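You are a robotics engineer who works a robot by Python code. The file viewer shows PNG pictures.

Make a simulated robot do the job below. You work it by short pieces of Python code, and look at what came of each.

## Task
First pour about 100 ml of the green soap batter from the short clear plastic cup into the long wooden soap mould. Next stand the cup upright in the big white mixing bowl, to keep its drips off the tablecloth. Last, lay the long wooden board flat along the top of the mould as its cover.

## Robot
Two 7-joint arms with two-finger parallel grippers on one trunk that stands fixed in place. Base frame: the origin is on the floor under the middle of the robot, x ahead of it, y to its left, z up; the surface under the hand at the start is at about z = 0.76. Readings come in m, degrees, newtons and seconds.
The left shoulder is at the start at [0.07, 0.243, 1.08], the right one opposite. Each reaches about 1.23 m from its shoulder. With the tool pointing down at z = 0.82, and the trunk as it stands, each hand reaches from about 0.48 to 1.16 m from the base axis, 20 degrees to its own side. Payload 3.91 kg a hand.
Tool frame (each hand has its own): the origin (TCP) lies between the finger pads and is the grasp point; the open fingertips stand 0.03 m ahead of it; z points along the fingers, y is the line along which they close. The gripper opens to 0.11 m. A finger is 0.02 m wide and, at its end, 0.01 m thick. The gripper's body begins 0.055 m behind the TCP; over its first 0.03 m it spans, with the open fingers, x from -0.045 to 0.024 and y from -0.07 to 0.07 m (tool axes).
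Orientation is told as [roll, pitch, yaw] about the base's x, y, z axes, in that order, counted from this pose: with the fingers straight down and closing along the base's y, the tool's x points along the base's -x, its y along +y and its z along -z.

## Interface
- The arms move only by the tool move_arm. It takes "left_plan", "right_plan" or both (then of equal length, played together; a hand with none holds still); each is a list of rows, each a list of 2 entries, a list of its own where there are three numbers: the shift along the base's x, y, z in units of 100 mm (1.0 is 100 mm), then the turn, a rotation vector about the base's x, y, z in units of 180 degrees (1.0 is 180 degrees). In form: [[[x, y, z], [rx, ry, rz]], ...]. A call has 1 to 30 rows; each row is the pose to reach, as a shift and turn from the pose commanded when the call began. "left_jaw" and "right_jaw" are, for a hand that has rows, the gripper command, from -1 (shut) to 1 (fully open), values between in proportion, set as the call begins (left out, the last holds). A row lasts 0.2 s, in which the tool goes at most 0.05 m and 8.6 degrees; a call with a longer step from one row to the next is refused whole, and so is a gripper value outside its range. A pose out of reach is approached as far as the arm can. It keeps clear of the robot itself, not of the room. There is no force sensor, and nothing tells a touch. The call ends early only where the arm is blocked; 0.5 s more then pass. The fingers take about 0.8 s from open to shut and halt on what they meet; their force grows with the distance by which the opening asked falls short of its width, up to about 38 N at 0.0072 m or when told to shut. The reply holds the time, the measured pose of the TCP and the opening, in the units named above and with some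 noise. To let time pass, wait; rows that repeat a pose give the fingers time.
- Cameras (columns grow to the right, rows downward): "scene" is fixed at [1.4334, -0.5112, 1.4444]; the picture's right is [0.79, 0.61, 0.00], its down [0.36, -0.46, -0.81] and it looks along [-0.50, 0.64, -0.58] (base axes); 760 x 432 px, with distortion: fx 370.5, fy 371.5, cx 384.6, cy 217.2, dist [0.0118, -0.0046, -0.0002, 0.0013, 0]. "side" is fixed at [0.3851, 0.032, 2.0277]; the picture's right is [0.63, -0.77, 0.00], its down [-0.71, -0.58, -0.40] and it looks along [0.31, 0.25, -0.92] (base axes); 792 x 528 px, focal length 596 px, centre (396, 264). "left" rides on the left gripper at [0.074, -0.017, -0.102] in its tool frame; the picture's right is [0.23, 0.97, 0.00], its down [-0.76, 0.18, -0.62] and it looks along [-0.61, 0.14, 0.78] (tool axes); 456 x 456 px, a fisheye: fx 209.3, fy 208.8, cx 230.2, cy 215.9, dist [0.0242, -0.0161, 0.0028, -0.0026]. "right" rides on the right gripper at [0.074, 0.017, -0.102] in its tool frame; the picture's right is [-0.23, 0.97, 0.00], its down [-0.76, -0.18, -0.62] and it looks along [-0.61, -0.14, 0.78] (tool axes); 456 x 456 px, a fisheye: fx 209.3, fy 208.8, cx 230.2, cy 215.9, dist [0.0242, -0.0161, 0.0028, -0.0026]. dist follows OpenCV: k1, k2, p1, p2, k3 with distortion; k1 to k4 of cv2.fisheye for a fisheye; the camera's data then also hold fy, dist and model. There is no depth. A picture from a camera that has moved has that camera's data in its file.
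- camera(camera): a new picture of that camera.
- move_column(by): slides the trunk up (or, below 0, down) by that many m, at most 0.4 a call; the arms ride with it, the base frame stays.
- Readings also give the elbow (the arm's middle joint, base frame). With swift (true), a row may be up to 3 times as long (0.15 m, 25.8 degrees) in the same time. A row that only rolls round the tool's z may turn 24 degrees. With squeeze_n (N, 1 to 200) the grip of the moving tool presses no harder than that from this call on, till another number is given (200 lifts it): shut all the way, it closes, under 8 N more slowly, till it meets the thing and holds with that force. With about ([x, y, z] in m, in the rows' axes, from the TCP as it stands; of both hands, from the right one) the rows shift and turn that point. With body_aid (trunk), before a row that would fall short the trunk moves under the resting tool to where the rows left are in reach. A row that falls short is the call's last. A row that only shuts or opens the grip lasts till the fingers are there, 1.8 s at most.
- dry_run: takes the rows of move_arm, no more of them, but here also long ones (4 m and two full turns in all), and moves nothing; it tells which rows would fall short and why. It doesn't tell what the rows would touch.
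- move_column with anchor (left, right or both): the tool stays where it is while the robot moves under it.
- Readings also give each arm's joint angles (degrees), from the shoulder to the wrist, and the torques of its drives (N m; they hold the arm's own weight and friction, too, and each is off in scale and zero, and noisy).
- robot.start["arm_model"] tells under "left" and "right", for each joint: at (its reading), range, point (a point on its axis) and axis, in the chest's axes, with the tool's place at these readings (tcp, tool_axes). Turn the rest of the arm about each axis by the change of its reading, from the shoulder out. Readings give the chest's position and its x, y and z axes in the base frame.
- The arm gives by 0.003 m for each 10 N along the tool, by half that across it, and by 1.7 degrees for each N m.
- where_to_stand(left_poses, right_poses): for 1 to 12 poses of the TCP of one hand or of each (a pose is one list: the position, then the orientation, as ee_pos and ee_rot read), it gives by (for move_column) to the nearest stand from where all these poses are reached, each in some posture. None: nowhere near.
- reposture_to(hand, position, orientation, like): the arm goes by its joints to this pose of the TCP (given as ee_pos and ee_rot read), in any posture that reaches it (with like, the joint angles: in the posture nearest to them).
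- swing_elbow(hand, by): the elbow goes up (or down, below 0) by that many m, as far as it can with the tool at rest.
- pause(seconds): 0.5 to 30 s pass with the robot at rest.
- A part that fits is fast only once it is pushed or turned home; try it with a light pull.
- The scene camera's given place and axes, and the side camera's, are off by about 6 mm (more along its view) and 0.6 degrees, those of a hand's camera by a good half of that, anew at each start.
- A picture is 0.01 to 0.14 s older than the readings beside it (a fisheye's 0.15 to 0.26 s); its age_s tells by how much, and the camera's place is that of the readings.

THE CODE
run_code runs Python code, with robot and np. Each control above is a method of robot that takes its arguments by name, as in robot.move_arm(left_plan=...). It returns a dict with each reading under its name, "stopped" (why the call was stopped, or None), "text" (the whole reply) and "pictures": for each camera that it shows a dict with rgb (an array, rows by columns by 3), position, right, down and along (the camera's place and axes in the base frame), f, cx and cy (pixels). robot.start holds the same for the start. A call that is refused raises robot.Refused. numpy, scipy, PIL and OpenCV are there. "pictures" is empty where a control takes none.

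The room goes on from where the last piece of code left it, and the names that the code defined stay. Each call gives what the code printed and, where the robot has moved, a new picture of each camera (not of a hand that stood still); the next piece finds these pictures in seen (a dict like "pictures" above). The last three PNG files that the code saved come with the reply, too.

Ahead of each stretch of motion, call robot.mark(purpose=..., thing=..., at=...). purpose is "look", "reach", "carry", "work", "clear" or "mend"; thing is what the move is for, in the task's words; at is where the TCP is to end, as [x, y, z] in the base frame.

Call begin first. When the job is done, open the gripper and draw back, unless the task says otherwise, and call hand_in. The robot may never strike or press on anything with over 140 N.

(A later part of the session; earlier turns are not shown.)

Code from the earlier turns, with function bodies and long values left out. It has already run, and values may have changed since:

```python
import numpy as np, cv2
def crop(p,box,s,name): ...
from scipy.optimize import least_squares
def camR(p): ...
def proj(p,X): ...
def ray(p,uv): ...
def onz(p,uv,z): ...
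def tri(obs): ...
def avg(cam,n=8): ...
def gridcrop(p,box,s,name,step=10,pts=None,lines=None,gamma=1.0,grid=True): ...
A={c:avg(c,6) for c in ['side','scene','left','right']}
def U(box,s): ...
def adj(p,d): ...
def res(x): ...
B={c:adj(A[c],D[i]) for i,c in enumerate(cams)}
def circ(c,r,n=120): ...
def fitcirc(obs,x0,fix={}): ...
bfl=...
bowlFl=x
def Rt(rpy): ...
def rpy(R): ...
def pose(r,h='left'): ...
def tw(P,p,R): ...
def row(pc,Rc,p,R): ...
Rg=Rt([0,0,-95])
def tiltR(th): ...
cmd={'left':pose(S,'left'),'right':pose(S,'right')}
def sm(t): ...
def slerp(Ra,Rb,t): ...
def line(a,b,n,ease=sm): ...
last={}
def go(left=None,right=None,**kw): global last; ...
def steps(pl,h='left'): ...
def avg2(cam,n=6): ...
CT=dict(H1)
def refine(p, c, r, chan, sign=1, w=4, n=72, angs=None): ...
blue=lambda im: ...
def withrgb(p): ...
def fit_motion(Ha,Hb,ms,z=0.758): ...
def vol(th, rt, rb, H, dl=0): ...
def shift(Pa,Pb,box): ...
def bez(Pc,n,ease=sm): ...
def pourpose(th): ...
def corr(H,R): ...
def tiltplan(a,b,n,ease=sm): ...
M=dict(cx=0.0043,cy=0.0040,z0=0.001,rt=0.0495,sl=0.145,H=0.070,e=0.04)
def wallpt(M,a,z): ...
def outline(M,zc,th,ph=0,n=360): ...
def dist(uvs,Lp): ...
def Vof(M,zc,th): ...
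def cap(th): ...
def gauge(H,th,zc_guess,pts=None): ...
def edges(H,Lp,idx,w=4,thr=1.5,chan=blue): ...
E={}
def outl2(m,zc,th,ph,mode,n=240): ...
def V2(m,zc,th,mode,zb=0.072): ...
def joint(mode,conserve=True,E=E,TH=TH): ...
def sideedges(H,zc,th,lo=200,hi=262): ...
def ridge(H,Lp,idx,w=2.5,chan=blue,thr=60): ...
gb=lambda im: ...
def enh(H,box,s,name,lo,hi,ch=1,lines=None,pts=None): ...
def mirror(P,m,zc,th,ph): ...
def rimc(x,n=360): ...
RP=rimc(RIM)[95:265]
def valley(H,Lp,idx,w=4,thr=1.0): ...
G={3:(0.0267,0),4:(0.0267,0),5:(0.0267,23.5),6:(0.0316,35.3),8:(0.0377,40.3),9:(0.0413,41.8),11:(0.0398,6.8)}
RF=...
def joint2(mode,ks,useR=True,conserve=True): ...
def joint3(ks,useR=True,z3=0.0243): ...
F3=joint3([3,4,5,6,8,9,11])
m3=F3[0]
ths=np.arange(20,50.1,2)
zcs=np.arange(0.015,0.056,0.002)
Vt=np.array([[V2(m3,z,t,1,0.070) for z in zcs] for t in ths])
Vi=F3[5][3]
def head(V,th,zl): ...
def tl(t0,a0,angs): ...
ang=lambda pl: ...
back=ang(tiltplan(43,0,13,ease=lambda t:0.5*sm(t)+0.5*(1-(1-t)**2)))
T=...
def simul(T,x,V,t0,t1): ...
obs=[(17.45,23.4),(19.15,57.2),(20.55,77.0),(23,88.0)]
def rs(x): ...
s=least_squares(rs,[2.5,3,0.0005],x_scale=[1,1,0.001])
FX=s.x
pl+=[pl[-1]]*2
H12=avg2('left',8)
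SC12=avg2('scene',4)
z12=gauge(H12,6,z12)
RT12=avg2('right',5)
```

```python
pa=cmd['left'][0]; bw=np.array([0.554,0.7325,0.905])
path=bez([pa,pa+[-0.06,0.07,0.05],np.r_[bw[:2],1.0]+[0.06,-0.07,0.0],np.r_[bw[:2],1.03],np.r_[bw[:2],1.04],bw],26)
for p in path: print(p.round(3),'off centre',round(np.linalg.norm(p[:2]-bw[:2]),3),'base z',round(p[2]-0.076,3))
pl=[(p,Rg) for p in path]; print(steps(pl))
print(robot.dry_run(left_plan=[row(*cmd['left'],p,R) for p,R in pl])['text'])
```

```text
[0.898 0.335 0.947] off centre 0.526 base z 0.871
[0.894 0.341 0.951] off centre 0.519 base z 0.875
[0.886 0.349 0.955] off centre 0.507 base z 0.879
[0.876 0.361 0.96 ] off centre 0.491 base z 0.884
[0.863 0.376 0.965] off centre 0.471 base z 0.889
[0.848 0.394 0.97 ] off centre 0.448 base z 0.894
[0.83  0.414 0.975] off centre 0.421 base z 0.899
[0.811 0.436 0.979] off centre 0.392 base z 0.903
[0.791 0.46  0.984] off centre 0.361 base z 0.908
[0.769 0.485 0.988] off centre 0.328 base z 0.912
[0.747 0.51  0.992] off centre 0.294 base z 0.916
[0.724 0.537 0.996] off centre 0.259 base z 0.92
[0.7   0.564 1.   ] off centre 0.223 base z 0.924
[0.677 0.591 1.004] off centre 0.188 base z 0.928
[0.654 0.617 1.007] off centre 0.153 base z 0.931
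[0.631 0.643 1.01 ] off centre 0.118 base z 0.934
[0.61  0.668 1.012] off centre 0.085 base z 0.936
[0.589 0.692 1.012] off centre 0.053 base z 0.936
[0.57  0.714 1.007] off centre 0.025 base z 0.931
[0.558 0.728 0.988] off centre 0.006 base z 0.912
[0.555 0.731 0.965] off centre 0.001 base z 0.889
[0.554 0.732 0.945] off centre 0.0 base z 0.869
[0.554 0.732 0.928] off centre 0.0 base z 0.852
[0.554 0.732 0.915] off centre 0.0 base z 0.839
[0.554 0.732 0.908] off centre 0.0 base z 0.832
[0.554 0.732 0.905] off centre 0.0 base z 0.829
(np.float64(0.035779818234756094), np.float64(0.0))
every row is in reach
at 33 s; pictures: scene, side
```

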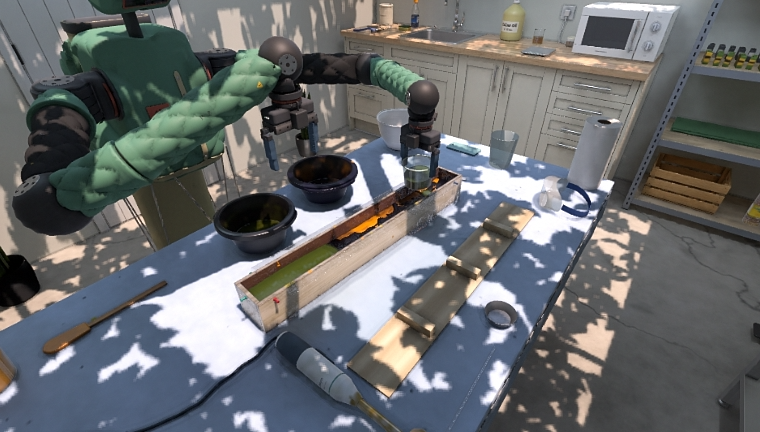

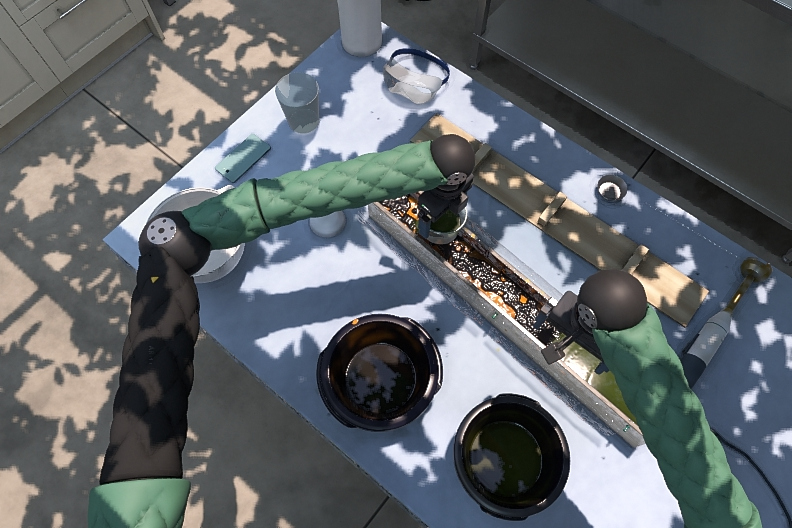

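```python
bw=np.array([0.553,0.729,0.905])
path=bez([pa,pa+[-0.06,0.07,0.05],np.r_[bw[:2],1.0]+[0.06,-0.07,0.0],np.r_[bw[:2],1.02],np.r_[bw[:2],1.03],bw],26)
robot.mark(purpose='carry',thing='short clear plastic cup',at=[0.553,0.729,0.84])
r=go(left=[(p,Rg) for p in path])
H13=avg2('left',6); SC13=avg2('scene',4); SD13=avg2('side',4)
gridcrop(H13,(40,0,440,290),3,'a.png',20,gamma=1.0)
gridcrop(SD13,(120,150,270,292),7,'b.png',10,gamma=0.9)
gridcrop(SC13,(365,75,445,160),12,'c.png',10,gamma=0.9)
```

```text
t 38.5 stopped None
left [0.5526, 0.7257, 0.9071] [0.0, -0.3, -94.9] 0.0968 cmd [0.553 0.729 0.905] [  0.   0. -95.] q [78.5, 96.5, -79.1, 107.7, 90.9, -88.7, -83.6] elbow [0.0472, 0.7854, 1.1124]
at 39 s; pictures: scene, left, side, a.png, b.png, c.png
```

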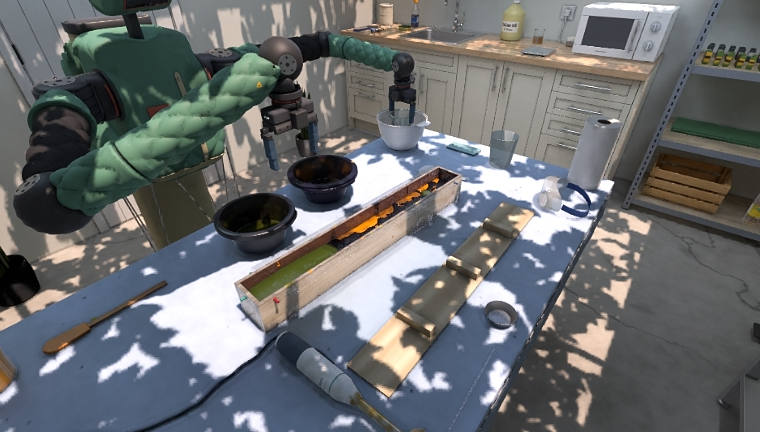

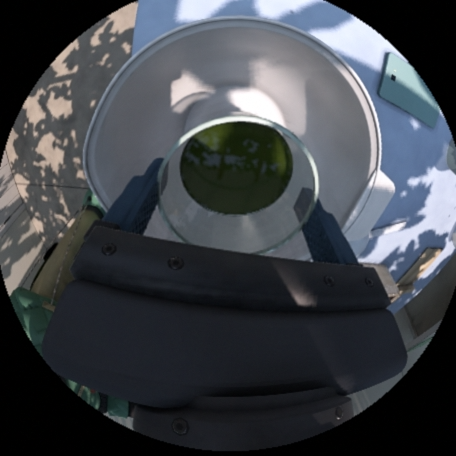

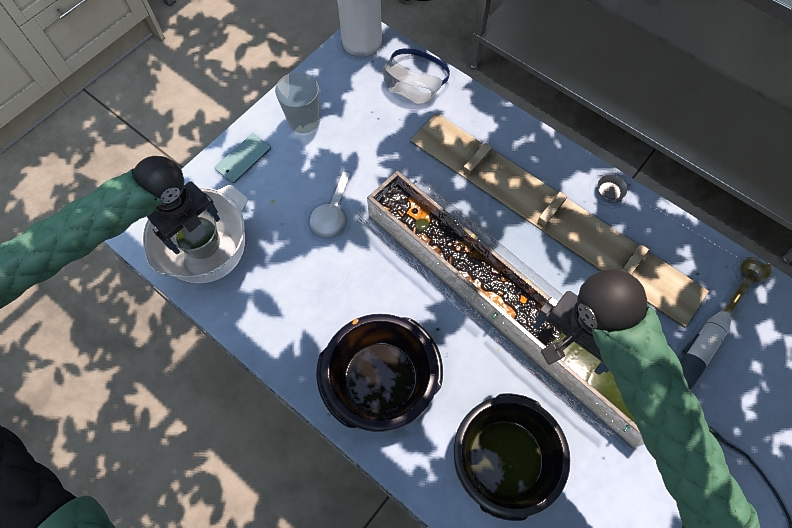

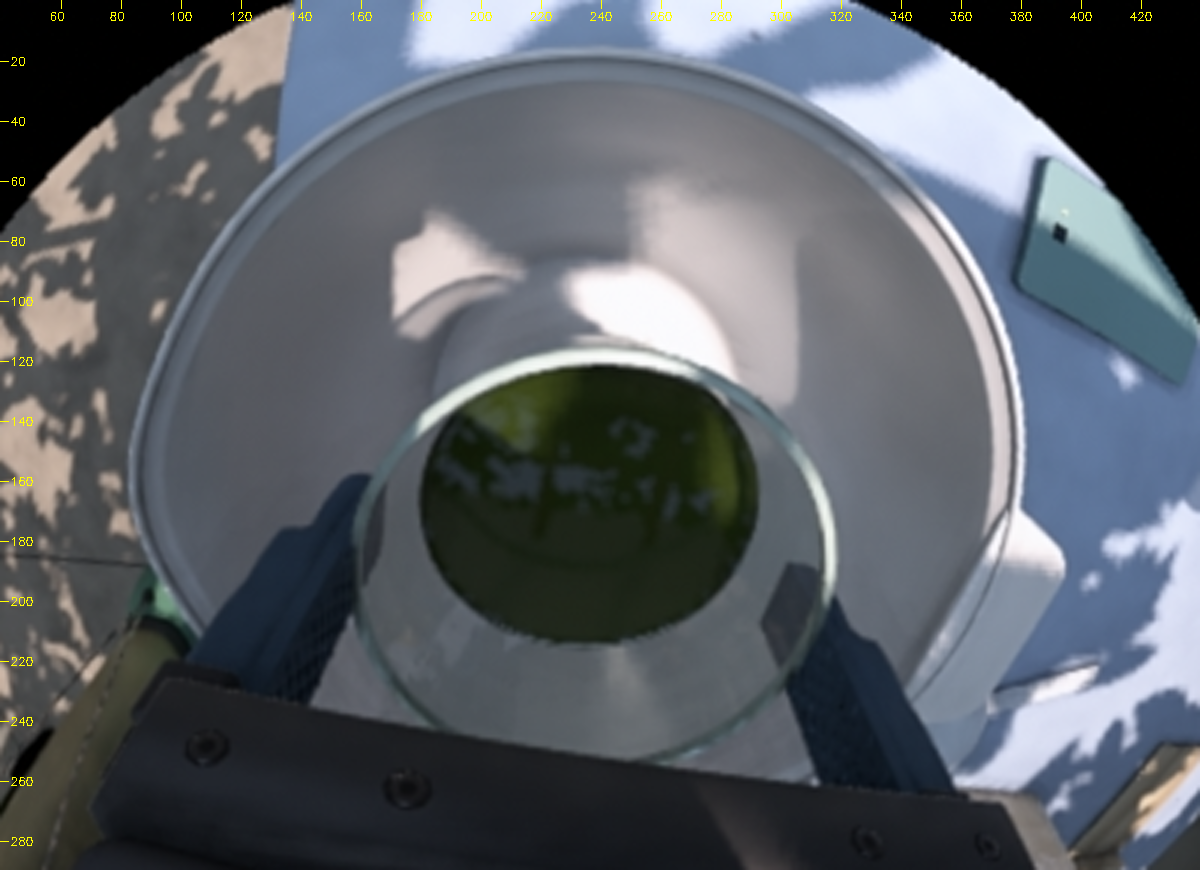

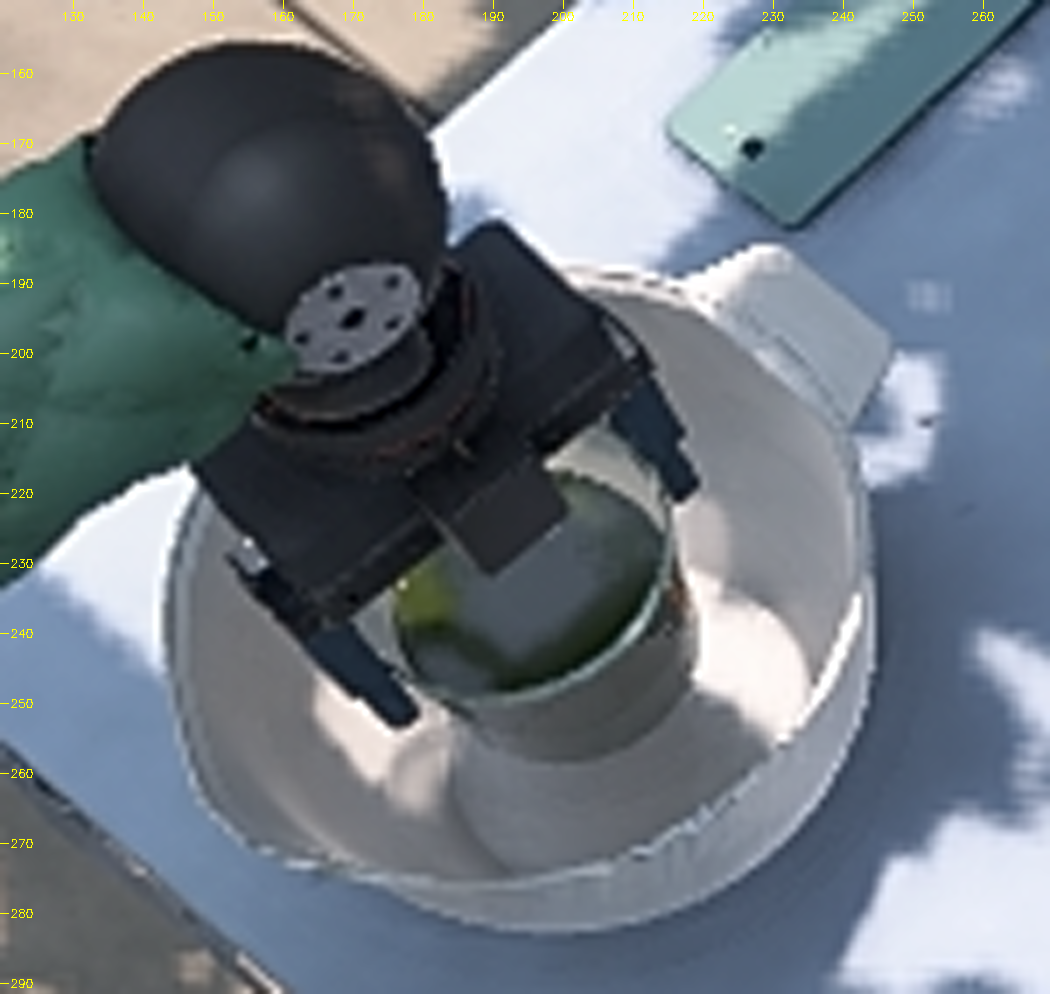

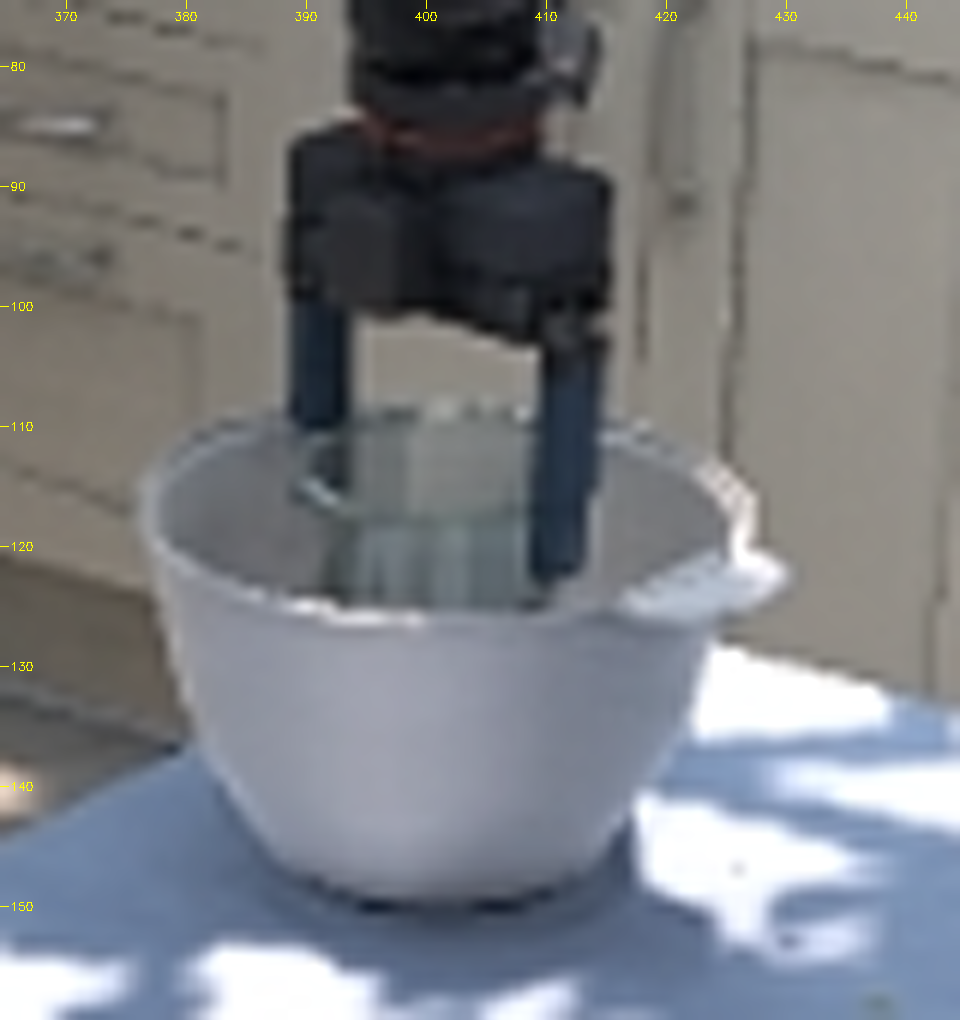

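```python
q3=U((40,0),3)
br=[q3(*p) for p in [(205,300),(300,175),(430,90),(600,62),(750,90),(870,165),(965,290),(1006,430),(1000,510)]]
bf=[q3(*p) for p in [(436,385),(447,335),(490,288),(540,264),(600,260),(650,272),(700,310),(730,365)]]
for rr in (0.103,0.1041,0.105):
    x,f=fitcirc([(CT,br)],[0,0,0.02,rr],fix={3:rr}); print('rim',x.round(4),f.round(1))
for rr in (0.056,0.058,0.06):
    x,f=fitcirc([(CT,bf)],[0,0,0.14,rr],fix={3:rr}); print('floor',x.round(4),f.round(1))
# floor edge from the start pictures with the height fixed
for z in (0.762,0.766,0.77):
    x,f=fitcirc(bfl,bowlFl,fix={2:z}); print(x.round(4),f.std().round(2))
L=[proj(B['scene'],circ([0.5522,0.7305,0.758],0.056)),proj(B['scene'],circ([0.5522,0.7305,0.768],0.062))]
gridcrop(A['scene'],(375,125,430,160),20,'c.png',10,gamma=0.8,lines=L)
```

```text
rim [0.0064 0.0044 0.0223 0.103 ] [ 0.1  0.8 -0.8 -0.2 -0.7  0.6  1.3 -0.5 -0.5]
rim [0.0057 0.0046 0.0236 0.1041] [ 0.1  0.8 -0.8 -0.2 -0.7  0.6  1.3 -0.5 -0.5]
rim [0.0051 0.0048 0.0247 0.105 ] [ 0.1  0.8 -0.8 -0.2 -0.7  0.6  1.3 -0.5 -0.5]
floor [0.0087 0.0031 0.1254 0.056 ] [ 0.7 -0.8 -0.2  0.   0.5 -0.1  0.1 -0.2]
floor [0.0064 0.0038 0.1335 0.058 ] [ 0.7 -0.8 -0.2  0.   0.5 -0.1  0.1 -0.2]
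floor [0.0041 0.0045 0.1417 0.06  ] [ 0.7 -0.8 -0.2  0.   0.5 -0.1  0.1 -0.2]
[0.5537 0.7343 0.762  0.0611] 0.6
[0.5537 0.7328 0.766  0.0606] 0.51
[0.5538 0.7313 0.77   0.0602] 0.45
at 39 s; pictures: c.png
```

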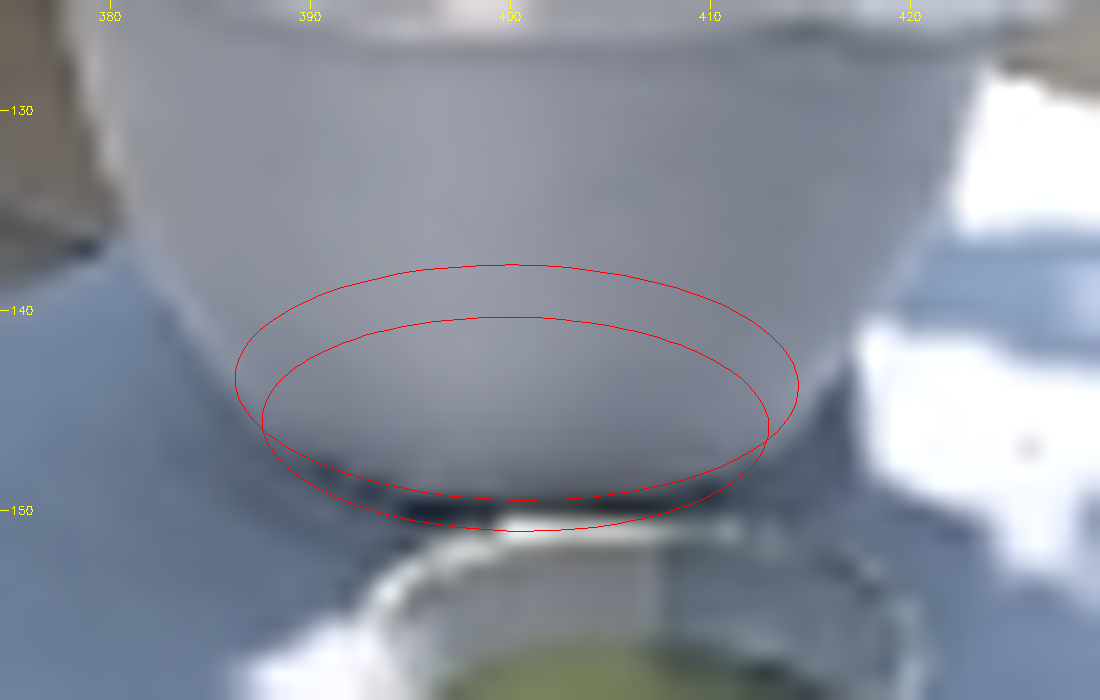

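```python
g=np.array([0.5535,0.7295,0.8385])
pl=line(cmd['left'],(g,Rg),9,ease=lambda t:0.6*sm(t)+0.4*(1-(1-t)**2.5)); pl+=[pl[-1]]
print('before',last['left_joint torques'])
r=go(left=pl); print(r['left_joint torques'])
H14=avg2('left',6); SC14=avg2('scene',4)
gridcrop(H14,(40,0,440,290),3,'a.png',20,gamma=0.9)
im=np.stack([H13['rgb'][...,1],H14['rgb'][...,1],H14['rgb'][...,1]],-1)
gridcrop({'rgb':im},(130,90,340,270),5,'b.png',20,gamma=0.75)
```

```text
before [16.85, 9.82, 20.33, -0.1, -0.06, 0.22, -0.03]
t 40.6 stopped None
left [0.5518, 0.7268, 0.8418] [0.3, -0.3, -94.9] 0.0968 cmd [0.5535 0.7295 0.8385] [  0.   0. -95.] q [74.1, 96.1, -82.1, 107.2, 89.2, -81.3, -83.6] elbow [0.0512, 0.7845, 1.1107]
[13.12, 11.6, 17.24, -0.4, 0.16, 0.02, -0.01]
at 41 s; pictures: scene, left, side, a.png, b.png
```

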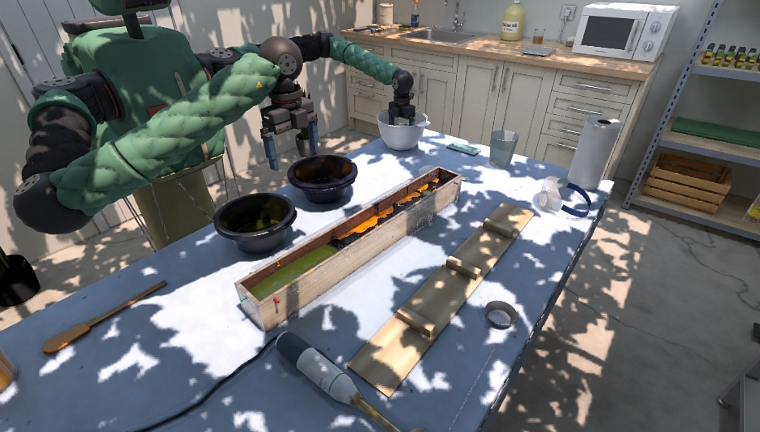

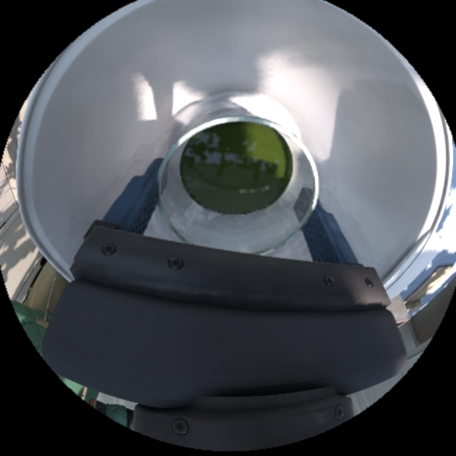

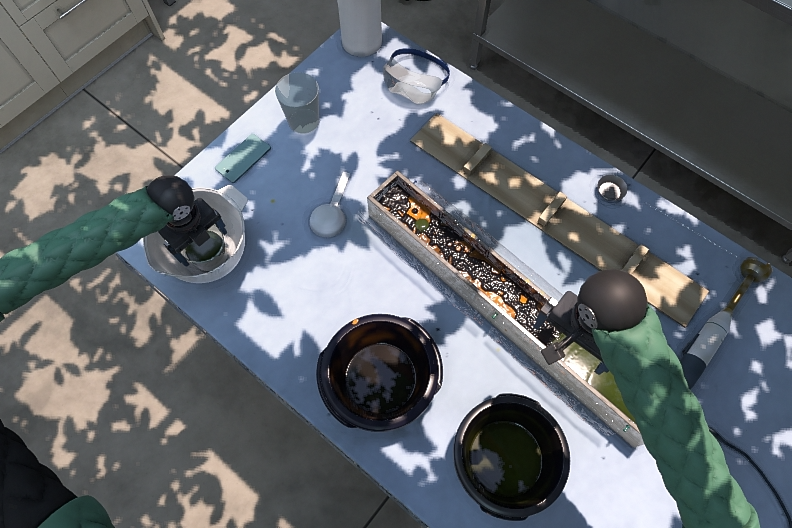

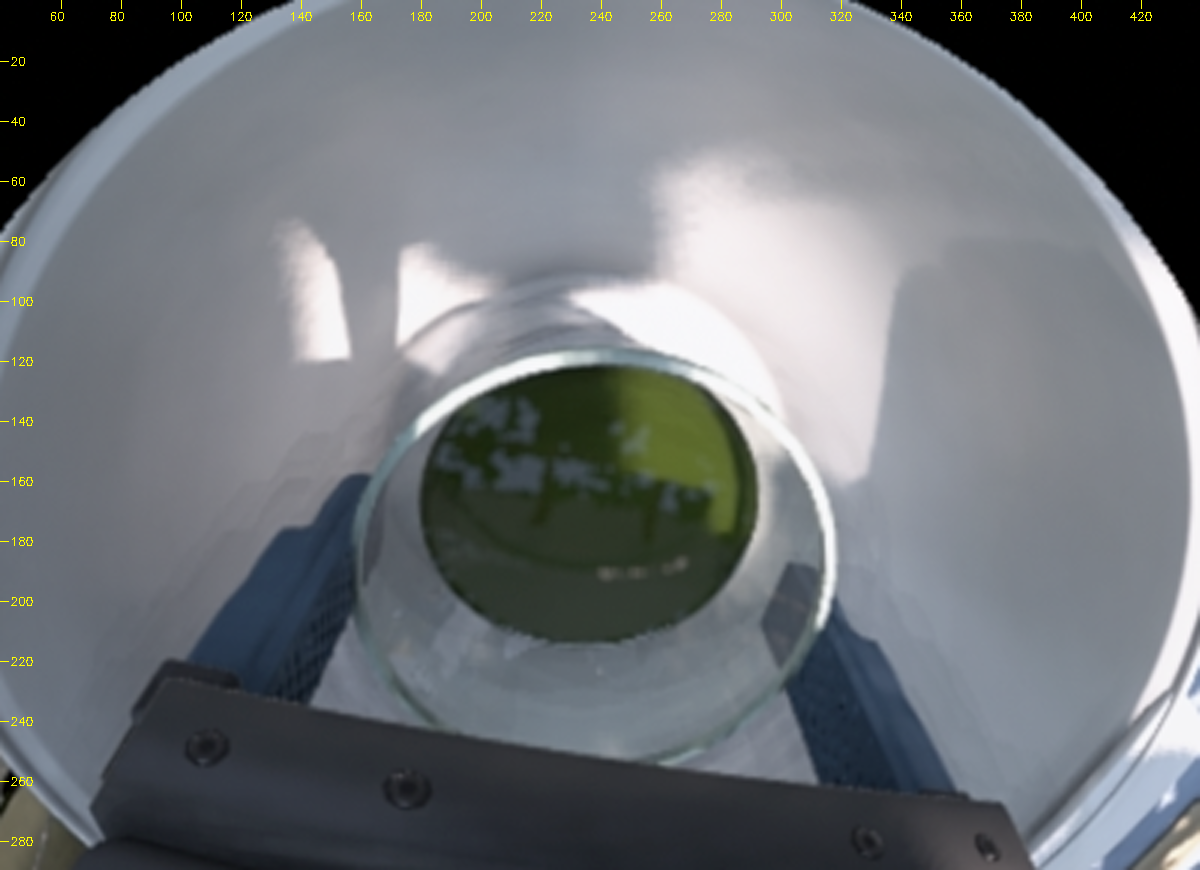

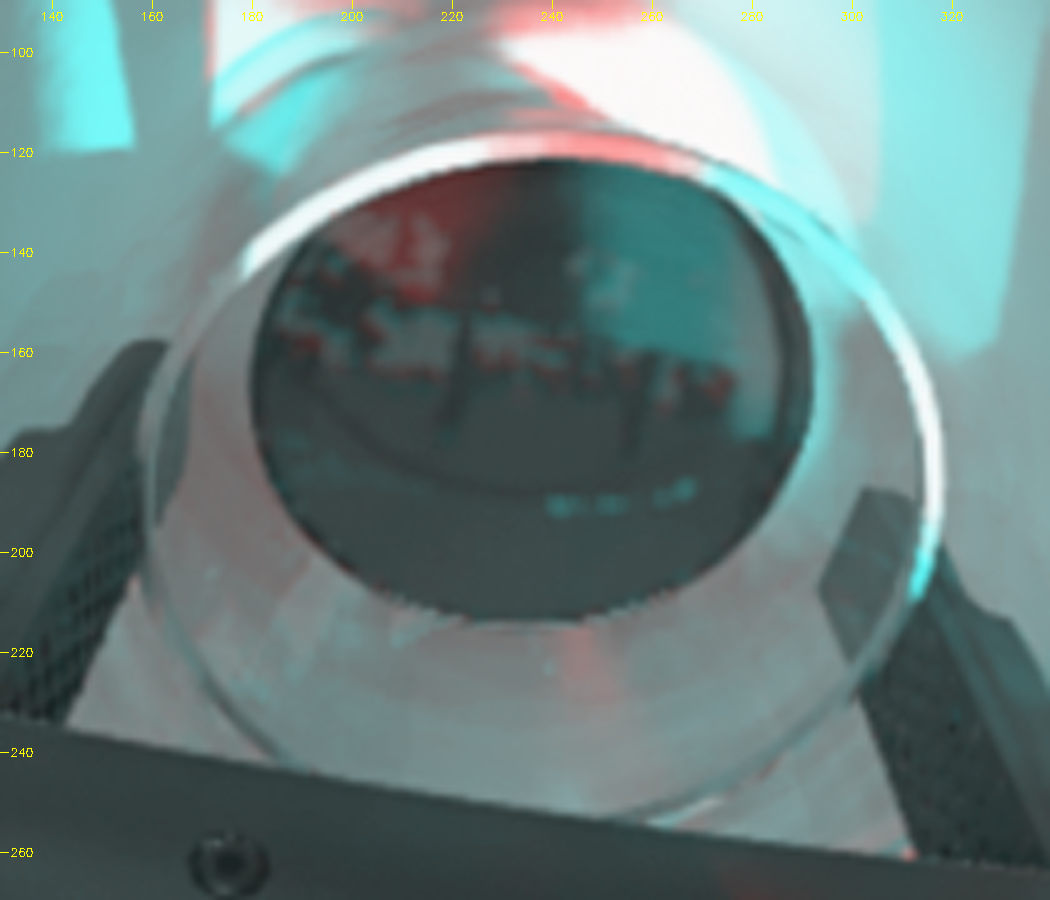

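```python
robot.mark(purpose='clear',thing='short clear plastic cup',at=[0.5535,0.7295,0.93])
r=go(left=[cmd['left']],left_jaw=1)
up=cmd['left'][0].copy(); up[2]=0.93
r=go(left=line(cmd['left'],(up,Rg),7))
H15=avg2('left',6); SC15=avg2('scene',4); SD15=avg2('side',4)
gridcrop(H15,(120,30,350,250),5,'a.png',10,gamma=0.8)
gridcrop(SD15,(120,150,270,292),7,'b.png',10,gamma=0.9)
```

```text
t 41.6 stopped None
left [0.5528, 0.727, 0.8416] [-0.2, 0.0, -94.8] 0.1103 cmd [0.5535 0.7295 0.8385] [  0.   0. -95.] q [74.0, 95.9, -82.2, 107.1, 88.9, -81.6, -83.4] elbow [0.0544, 0.7833, 1.11]
t 43.3 stopped None
left [0.5532, 0.7278, 0.932] [-0.2, 0.0, -94.8] 0.1103 cmd [0.5535 0.7295 0.93  ] [  0.   0. -95.] q [76.8, 96.4, -74.9, 107.4, 91.7, -91.3, -83.7] elbow [0.0471, 0.7841, 1.1147]
at 43 s; pictures: scene, left, side, a.png, b.png
```

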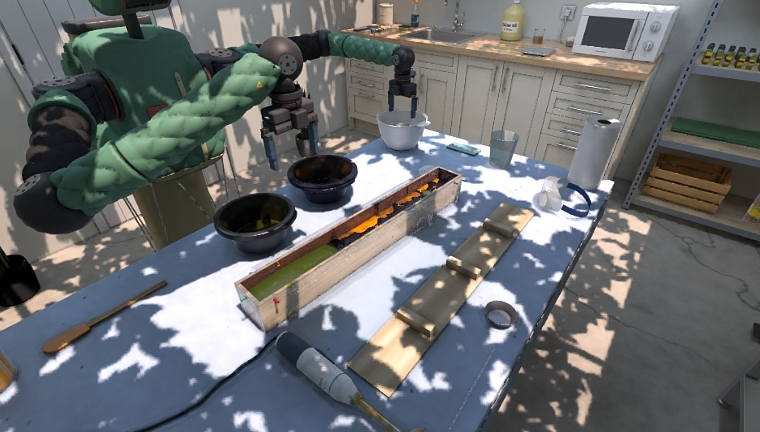

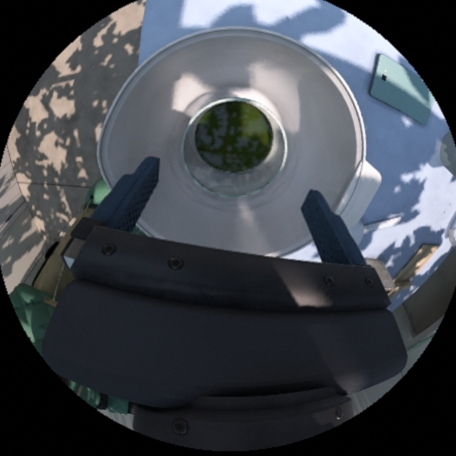

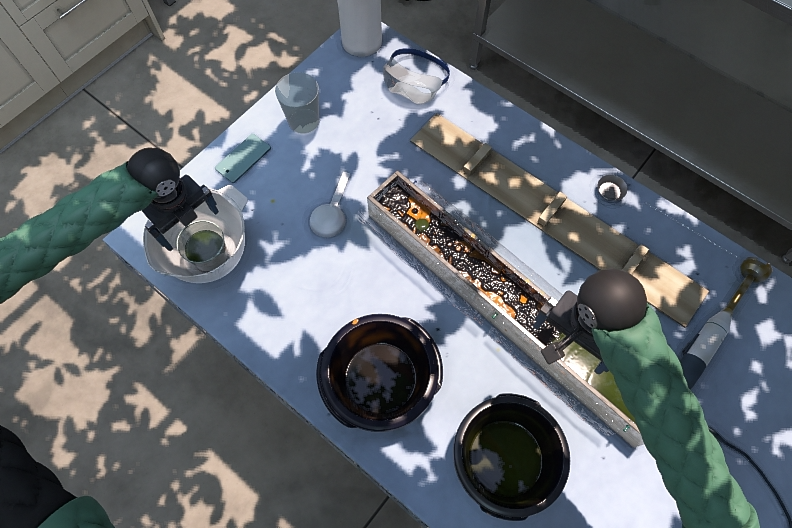

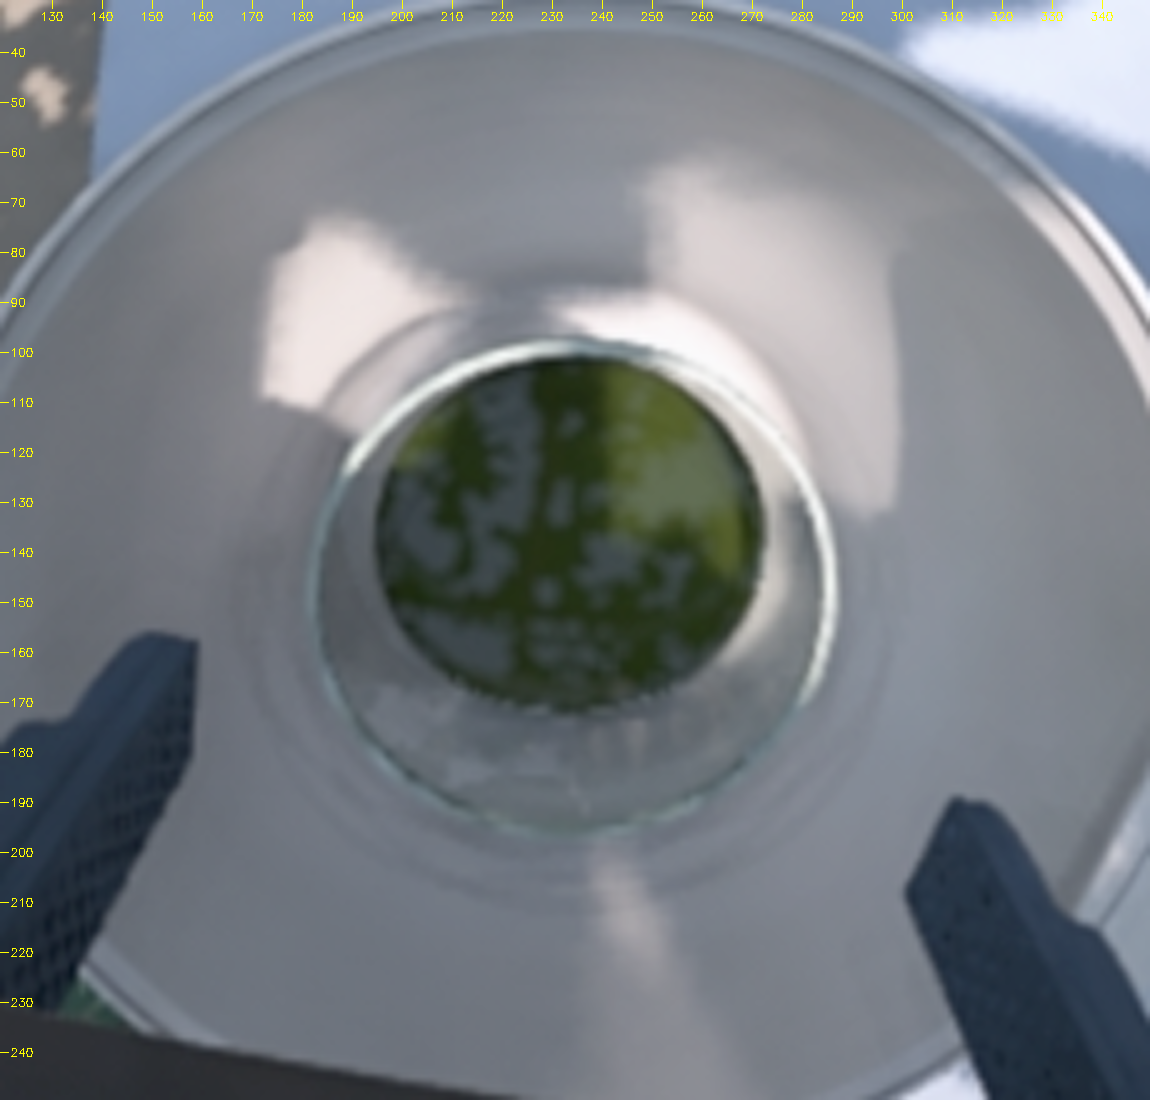

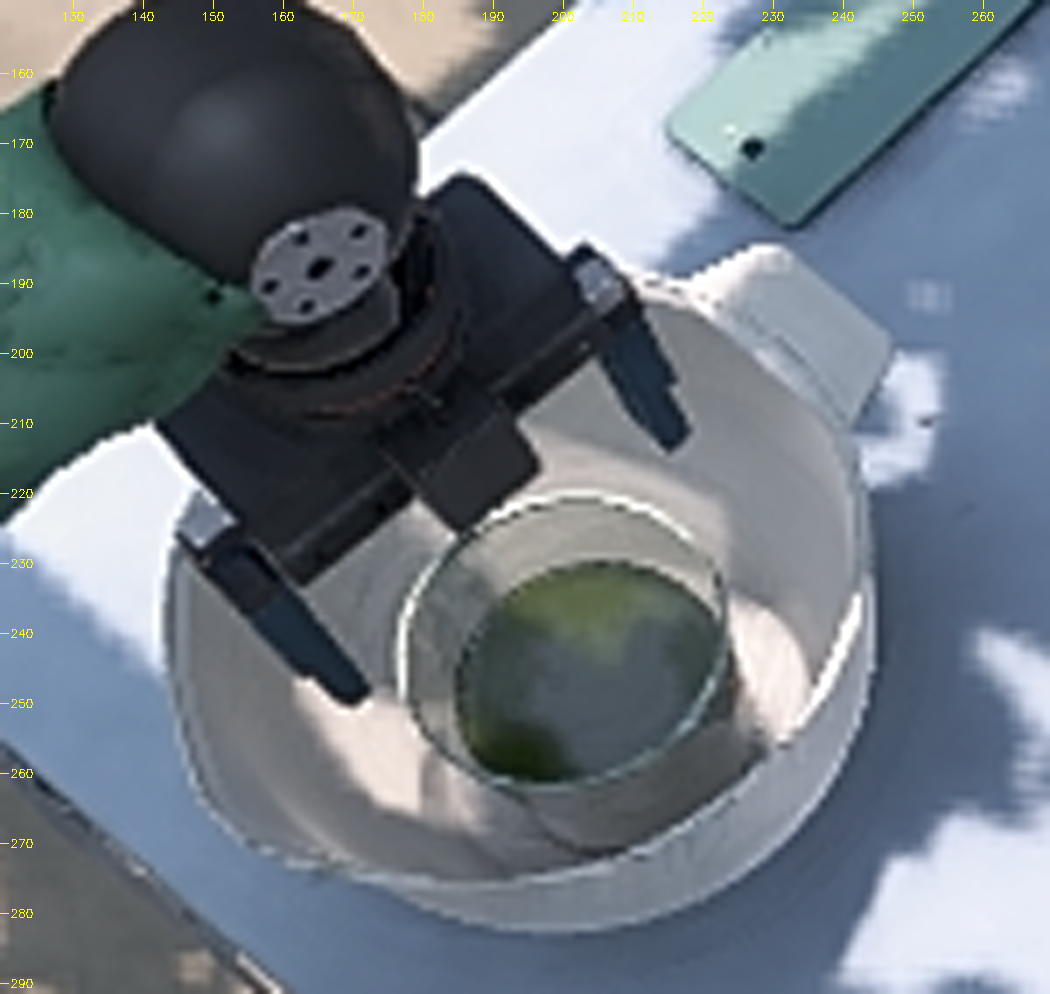

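```python
rt_=np.array([0.72,-0.24,1.05]); Rr=cmd['right'][1]
for ph in (10,15,20,25):
    Rb=Rt([0,-ph,0]); 
    ps=[([0.85,0.45,1.0],slerp(Rg,Rb,.5)),([1.12,0.184,0.86],Rb),([1.146,0.184,0.797],Rb),([1.14,0.184,0.90],Rb),([0.877,0.13,0.90],Rt([0,-ph,-5]))]
    t=robot.dry_run(left_plan=[row(*cmd['left'],p,R) for p,R in ps],right_plan=[row(*cmd['right'],rt_,Rr)]*5)['text']; print(ph,t)
gridcrop(SD15,(515,175,590,245),14,'a.png',10,gamma=0.8)
gridcrop(SC15,(435,245,495,290),18,'b.png',10,gamma=0.8)
```

```text
10 left hand would fall short: row 3 (row 3: the arm is stretched; short by 0.012 m and 0.0 degrees; another posture of the arm reaches the last pose; with body_aid the robot looks for a place from which the rows are in reach)
15 every row is in reach
20 every row is in reach
25 every row is in reach
at 43 s; pictures: scene, side, a.png, b.png
```

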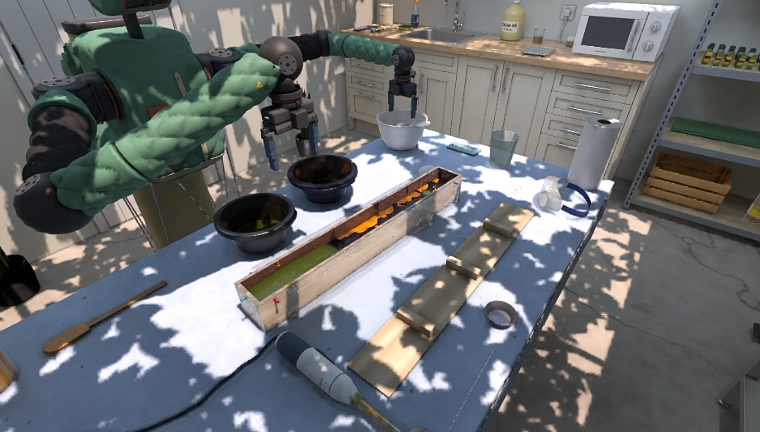

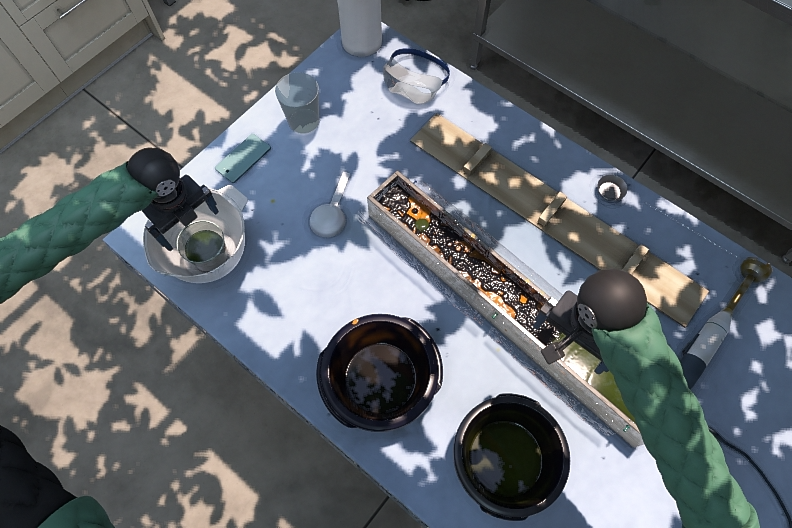

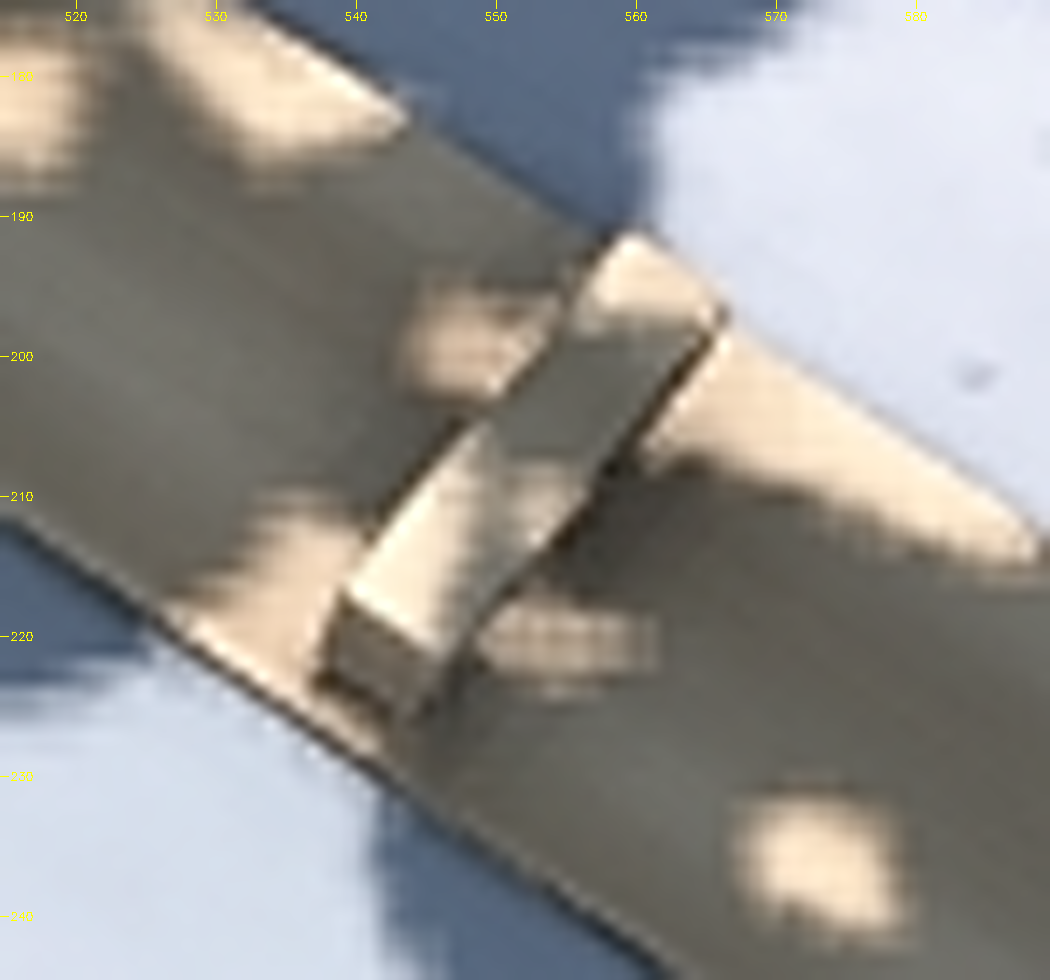

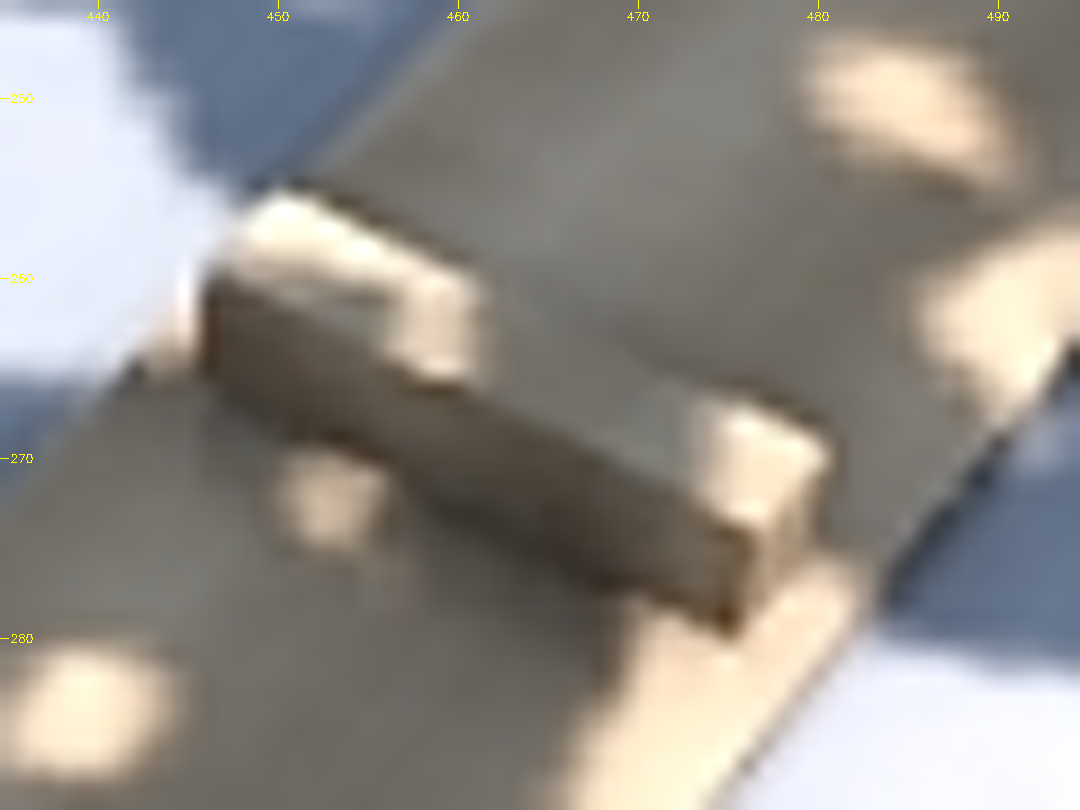

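```python
sa_=U((515,175),14); sb_=U((435,245),18)
for nm,a,b in [('near+',(343,590),(280,187)),('near-',(438,655),(205,275)),('far+',(632,229),(835,447)),('far-',(730,305),(750,530)),('near- base',(412,722),(200,370))]:
    X,e=tri([(B['side'],sa_(*a)),(B['scene'],sb_(*b))]); print(nm,X.round(4),e)
print('far- base',onz(B['scene'],sb_(735,638),0.765),onz(B['scene'],sb_(735,638),0.762))
Rb=Rt([0,-24,0])
grasp=np.array([1.144,0.183,0.798]); pre=grasp-Rb[:,2]*0.055
pa=cmd['left'][0]
n=28
path=bez([pa,pa+[0,0,0.09],pa+[0.12,-0.12,0.07],pre-Rb[:,2]*0.17+[-0.08,0.1,0],pre-Rb[:,2]*0.10,pre],n,ease=lambda t:0.8*sm(t)+0.2*t)
pl=[(p,slerp(Rg,Rb,sm(np.clip((i+1-2)/(n-6),0,1)))) for i,p in enumerate(path)]
pr=line(cmd['right'],(rt_,Rr),14); pr+=[pr[-1]]*(n-14)
for p,R in pl: print(p.round(3),rpy(R).round(0),'tip z',round((p+R[:,2]*0.03)[2],3),'cam',(p+R@[0.074,-0.017,-0.102]).round(3))
print(steps(pl),steps(pr,'right'))
```

```text
near+ [1.1068 0.193  0.7883] [array([ 0. , -0.3]), array([-0.2,  0.1])]
near- [1.1071 0.1733 0.7857] [array([0.1, 0.2]), array([ 0.2, -0.1])]
far+ [1.1967 0.1939 0.7872] [array([ 0. , -0.3]), array([-0.2,  0.1])]
far- [1.1948 0.1726 0.7864] [array([ 0. , -0.1]), array([-0.1, -0. ])]
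near- base [1.1067 0.1731 0.7656] [array([-0. , -0.5]), array([-0.4,  0.2])]
far- base [1.19552674 0.17333223 0.765     ] [1.19448466 0.17633938 0.762     ]
[0.554 0.729 0.939] [  0.   0. -95.] tip z 0.909 cam [0.544 0.804 1.041]
[0.557 0.726 0.951] [  0.   0. -95.] tip z 0.921 cam [0.547 0.801 1.053]
[0.566 0.717 0.965] [  0.  -0. -94.] tip z 0.935 cam [0.554 0.793 1.067]
[0.579 0.703 0.975] [  0.  -0. -93.] tip z 0.945 cam [0.565 0.779 1.077]
[0.596 0.685 0.983] [  1.  -1. -90.] tip z 0.953 cam [0.578 0.761 1.083]
[0.616 0.665 0.988] [  2.  -2. -87.] tip z 0.958 cam [0.592 0.74  1.087]
[0.639 0.641 0.992] [  2.  -3. -83.] tip z 0.962 cam [0.608 0.717 1.089]
[0.663 0.616 0.994] [  3.  -4. -78.] tip z 0.964 cam [0.624 0.69  1.09 ]
[0.689 0.589 0.995] [  4.  -5. -73.] tip z 0.965 cam [0.641 0.661 1.088]
[0.716 0.561 0.995] [  4.  -7. -67.] tip z 0.965 cam [0.66  0.63  1.086]
[0.744 0.531 0.994] [  5.  -8. -61.] tip z 0.965 cam [0.679 0.596 1.082]
[0.773 0.501 0.992] [  5. -10. -55.] tip z 0.963 cam [0.699 0.56  1.078]
[0.802 0.471 0.99 ] [  5. -12. -49.] tip z 0.961 cam [0.721 0.523 1.072]
[0.832 0.44  0.987] [  5. -14. -42.] tip z 0.958 cam [0.743 0.485 1.066]
[0.862 0.409 0.983] [  5. -16. -36.] tip z 0.954 cam [0.767 0.446 1.059]
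[0.891 0.379 0.978] [  5. -17. -30.] tip z 0.949 cam [0.792 0.407 1.051]
[0.92  0.35  0.972] [  4. -19. -24.] tip z 0.943 cam [0.817 0.369 1.043]
[0.949 0.321 0.965] [  3. -20. -18.] tip z 0.937 cam [0.843 0.333 1.034]
[0.976 0.295 0.957] [  3. -21. -13.] tip z 0.929 cam [0.868 0.298 1.024]
[1.002 0.27  0.948] [  2. -22.  -9.] tip z 0.92 cam [0.894 0.266 1.013]
[1.027 0.247 0.937] [  1. -23.  -5.] tip z 0.91 cam [0.918 0.238 1.002]
[1.05  0.227 0.925] [  0. -24.  -2.] tip z 0.898 cam [0.94  0.214 0.989]
[1.07  0.211 0.912] [  0. -24.  -1.] tip z 0.884 cam [0.961 0.195 0.975]
[1.087 0.198 0.897] [  0. -24.  -0.] tip z 0.87 cam [0.978 0.181 0.96 ]
[1.101 0.19  0.882] [  0. -24.  -0.] tip z 0.855 cam [0.992 0.173 0.945]
[1.111 0.185 0.868] [  0. -24.  -0.] tip z 0.84 cam [1.002 0.168 0.931]
[1.118 0.183 0.856] [  0. -24.  -0.] tip z 0.829 cam [1.009 0.166 0.919]
[1.122 0.183 0.848] [  0. -24.  -0.] tip z 0.821 cam [1.013 0.166 0.911]
(np.float64(0.04292216684569642), np.float64(6.614051342235757)) (np.float64(0.024691672254386756), np.float64(0.0))
at 43 s; pictures: none, as the robot has not moved
```

```python
robot.mark(purpose='reach',thing='long wooden board',at=[1.144,0.183,0.798])
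r=go(left=pl,right=pr,left_jaw=0.1,squeeze_n=200)
H16=avg2('left',6); SC16=avg2('scene',4); SD16=avg2('side',4); RT16=avg2('right',4)
gridcrop(H16,(130,100,340,260),6,'a.png',10,gamma=0.7)
gridcrop(SC16,(415,190,505,295),10,'b.png',10,gamma=0.8)
```

```text
t 50.1 stopped None
left [1.1218, 0.1809, 0.8504] [0.0, -23.9, -0.1] 0.0602 cmd [1.1216 0.183  0.8482] [  0. -24.  -0.] q [80.9, 21.0, -77.8, 52.3, 65.1, -70.6, 32.1] elbow [0.5821, 0.4035, 1.0255]
right [0.7185, -0.2386, 1.0509] [-0.2, 0.1, 0.0] 0.11 cmd [ 0.72 -0.24  1.05] [-0.2  0.   0. ] q [95.0, 51.5, -79.8, 110.8, 97.5, -101.9, 60.3] elbow [0.4339, -0.6426, 1.1412]
at 50 s; pictures: scene, right, left, side, a.png, b.png
```

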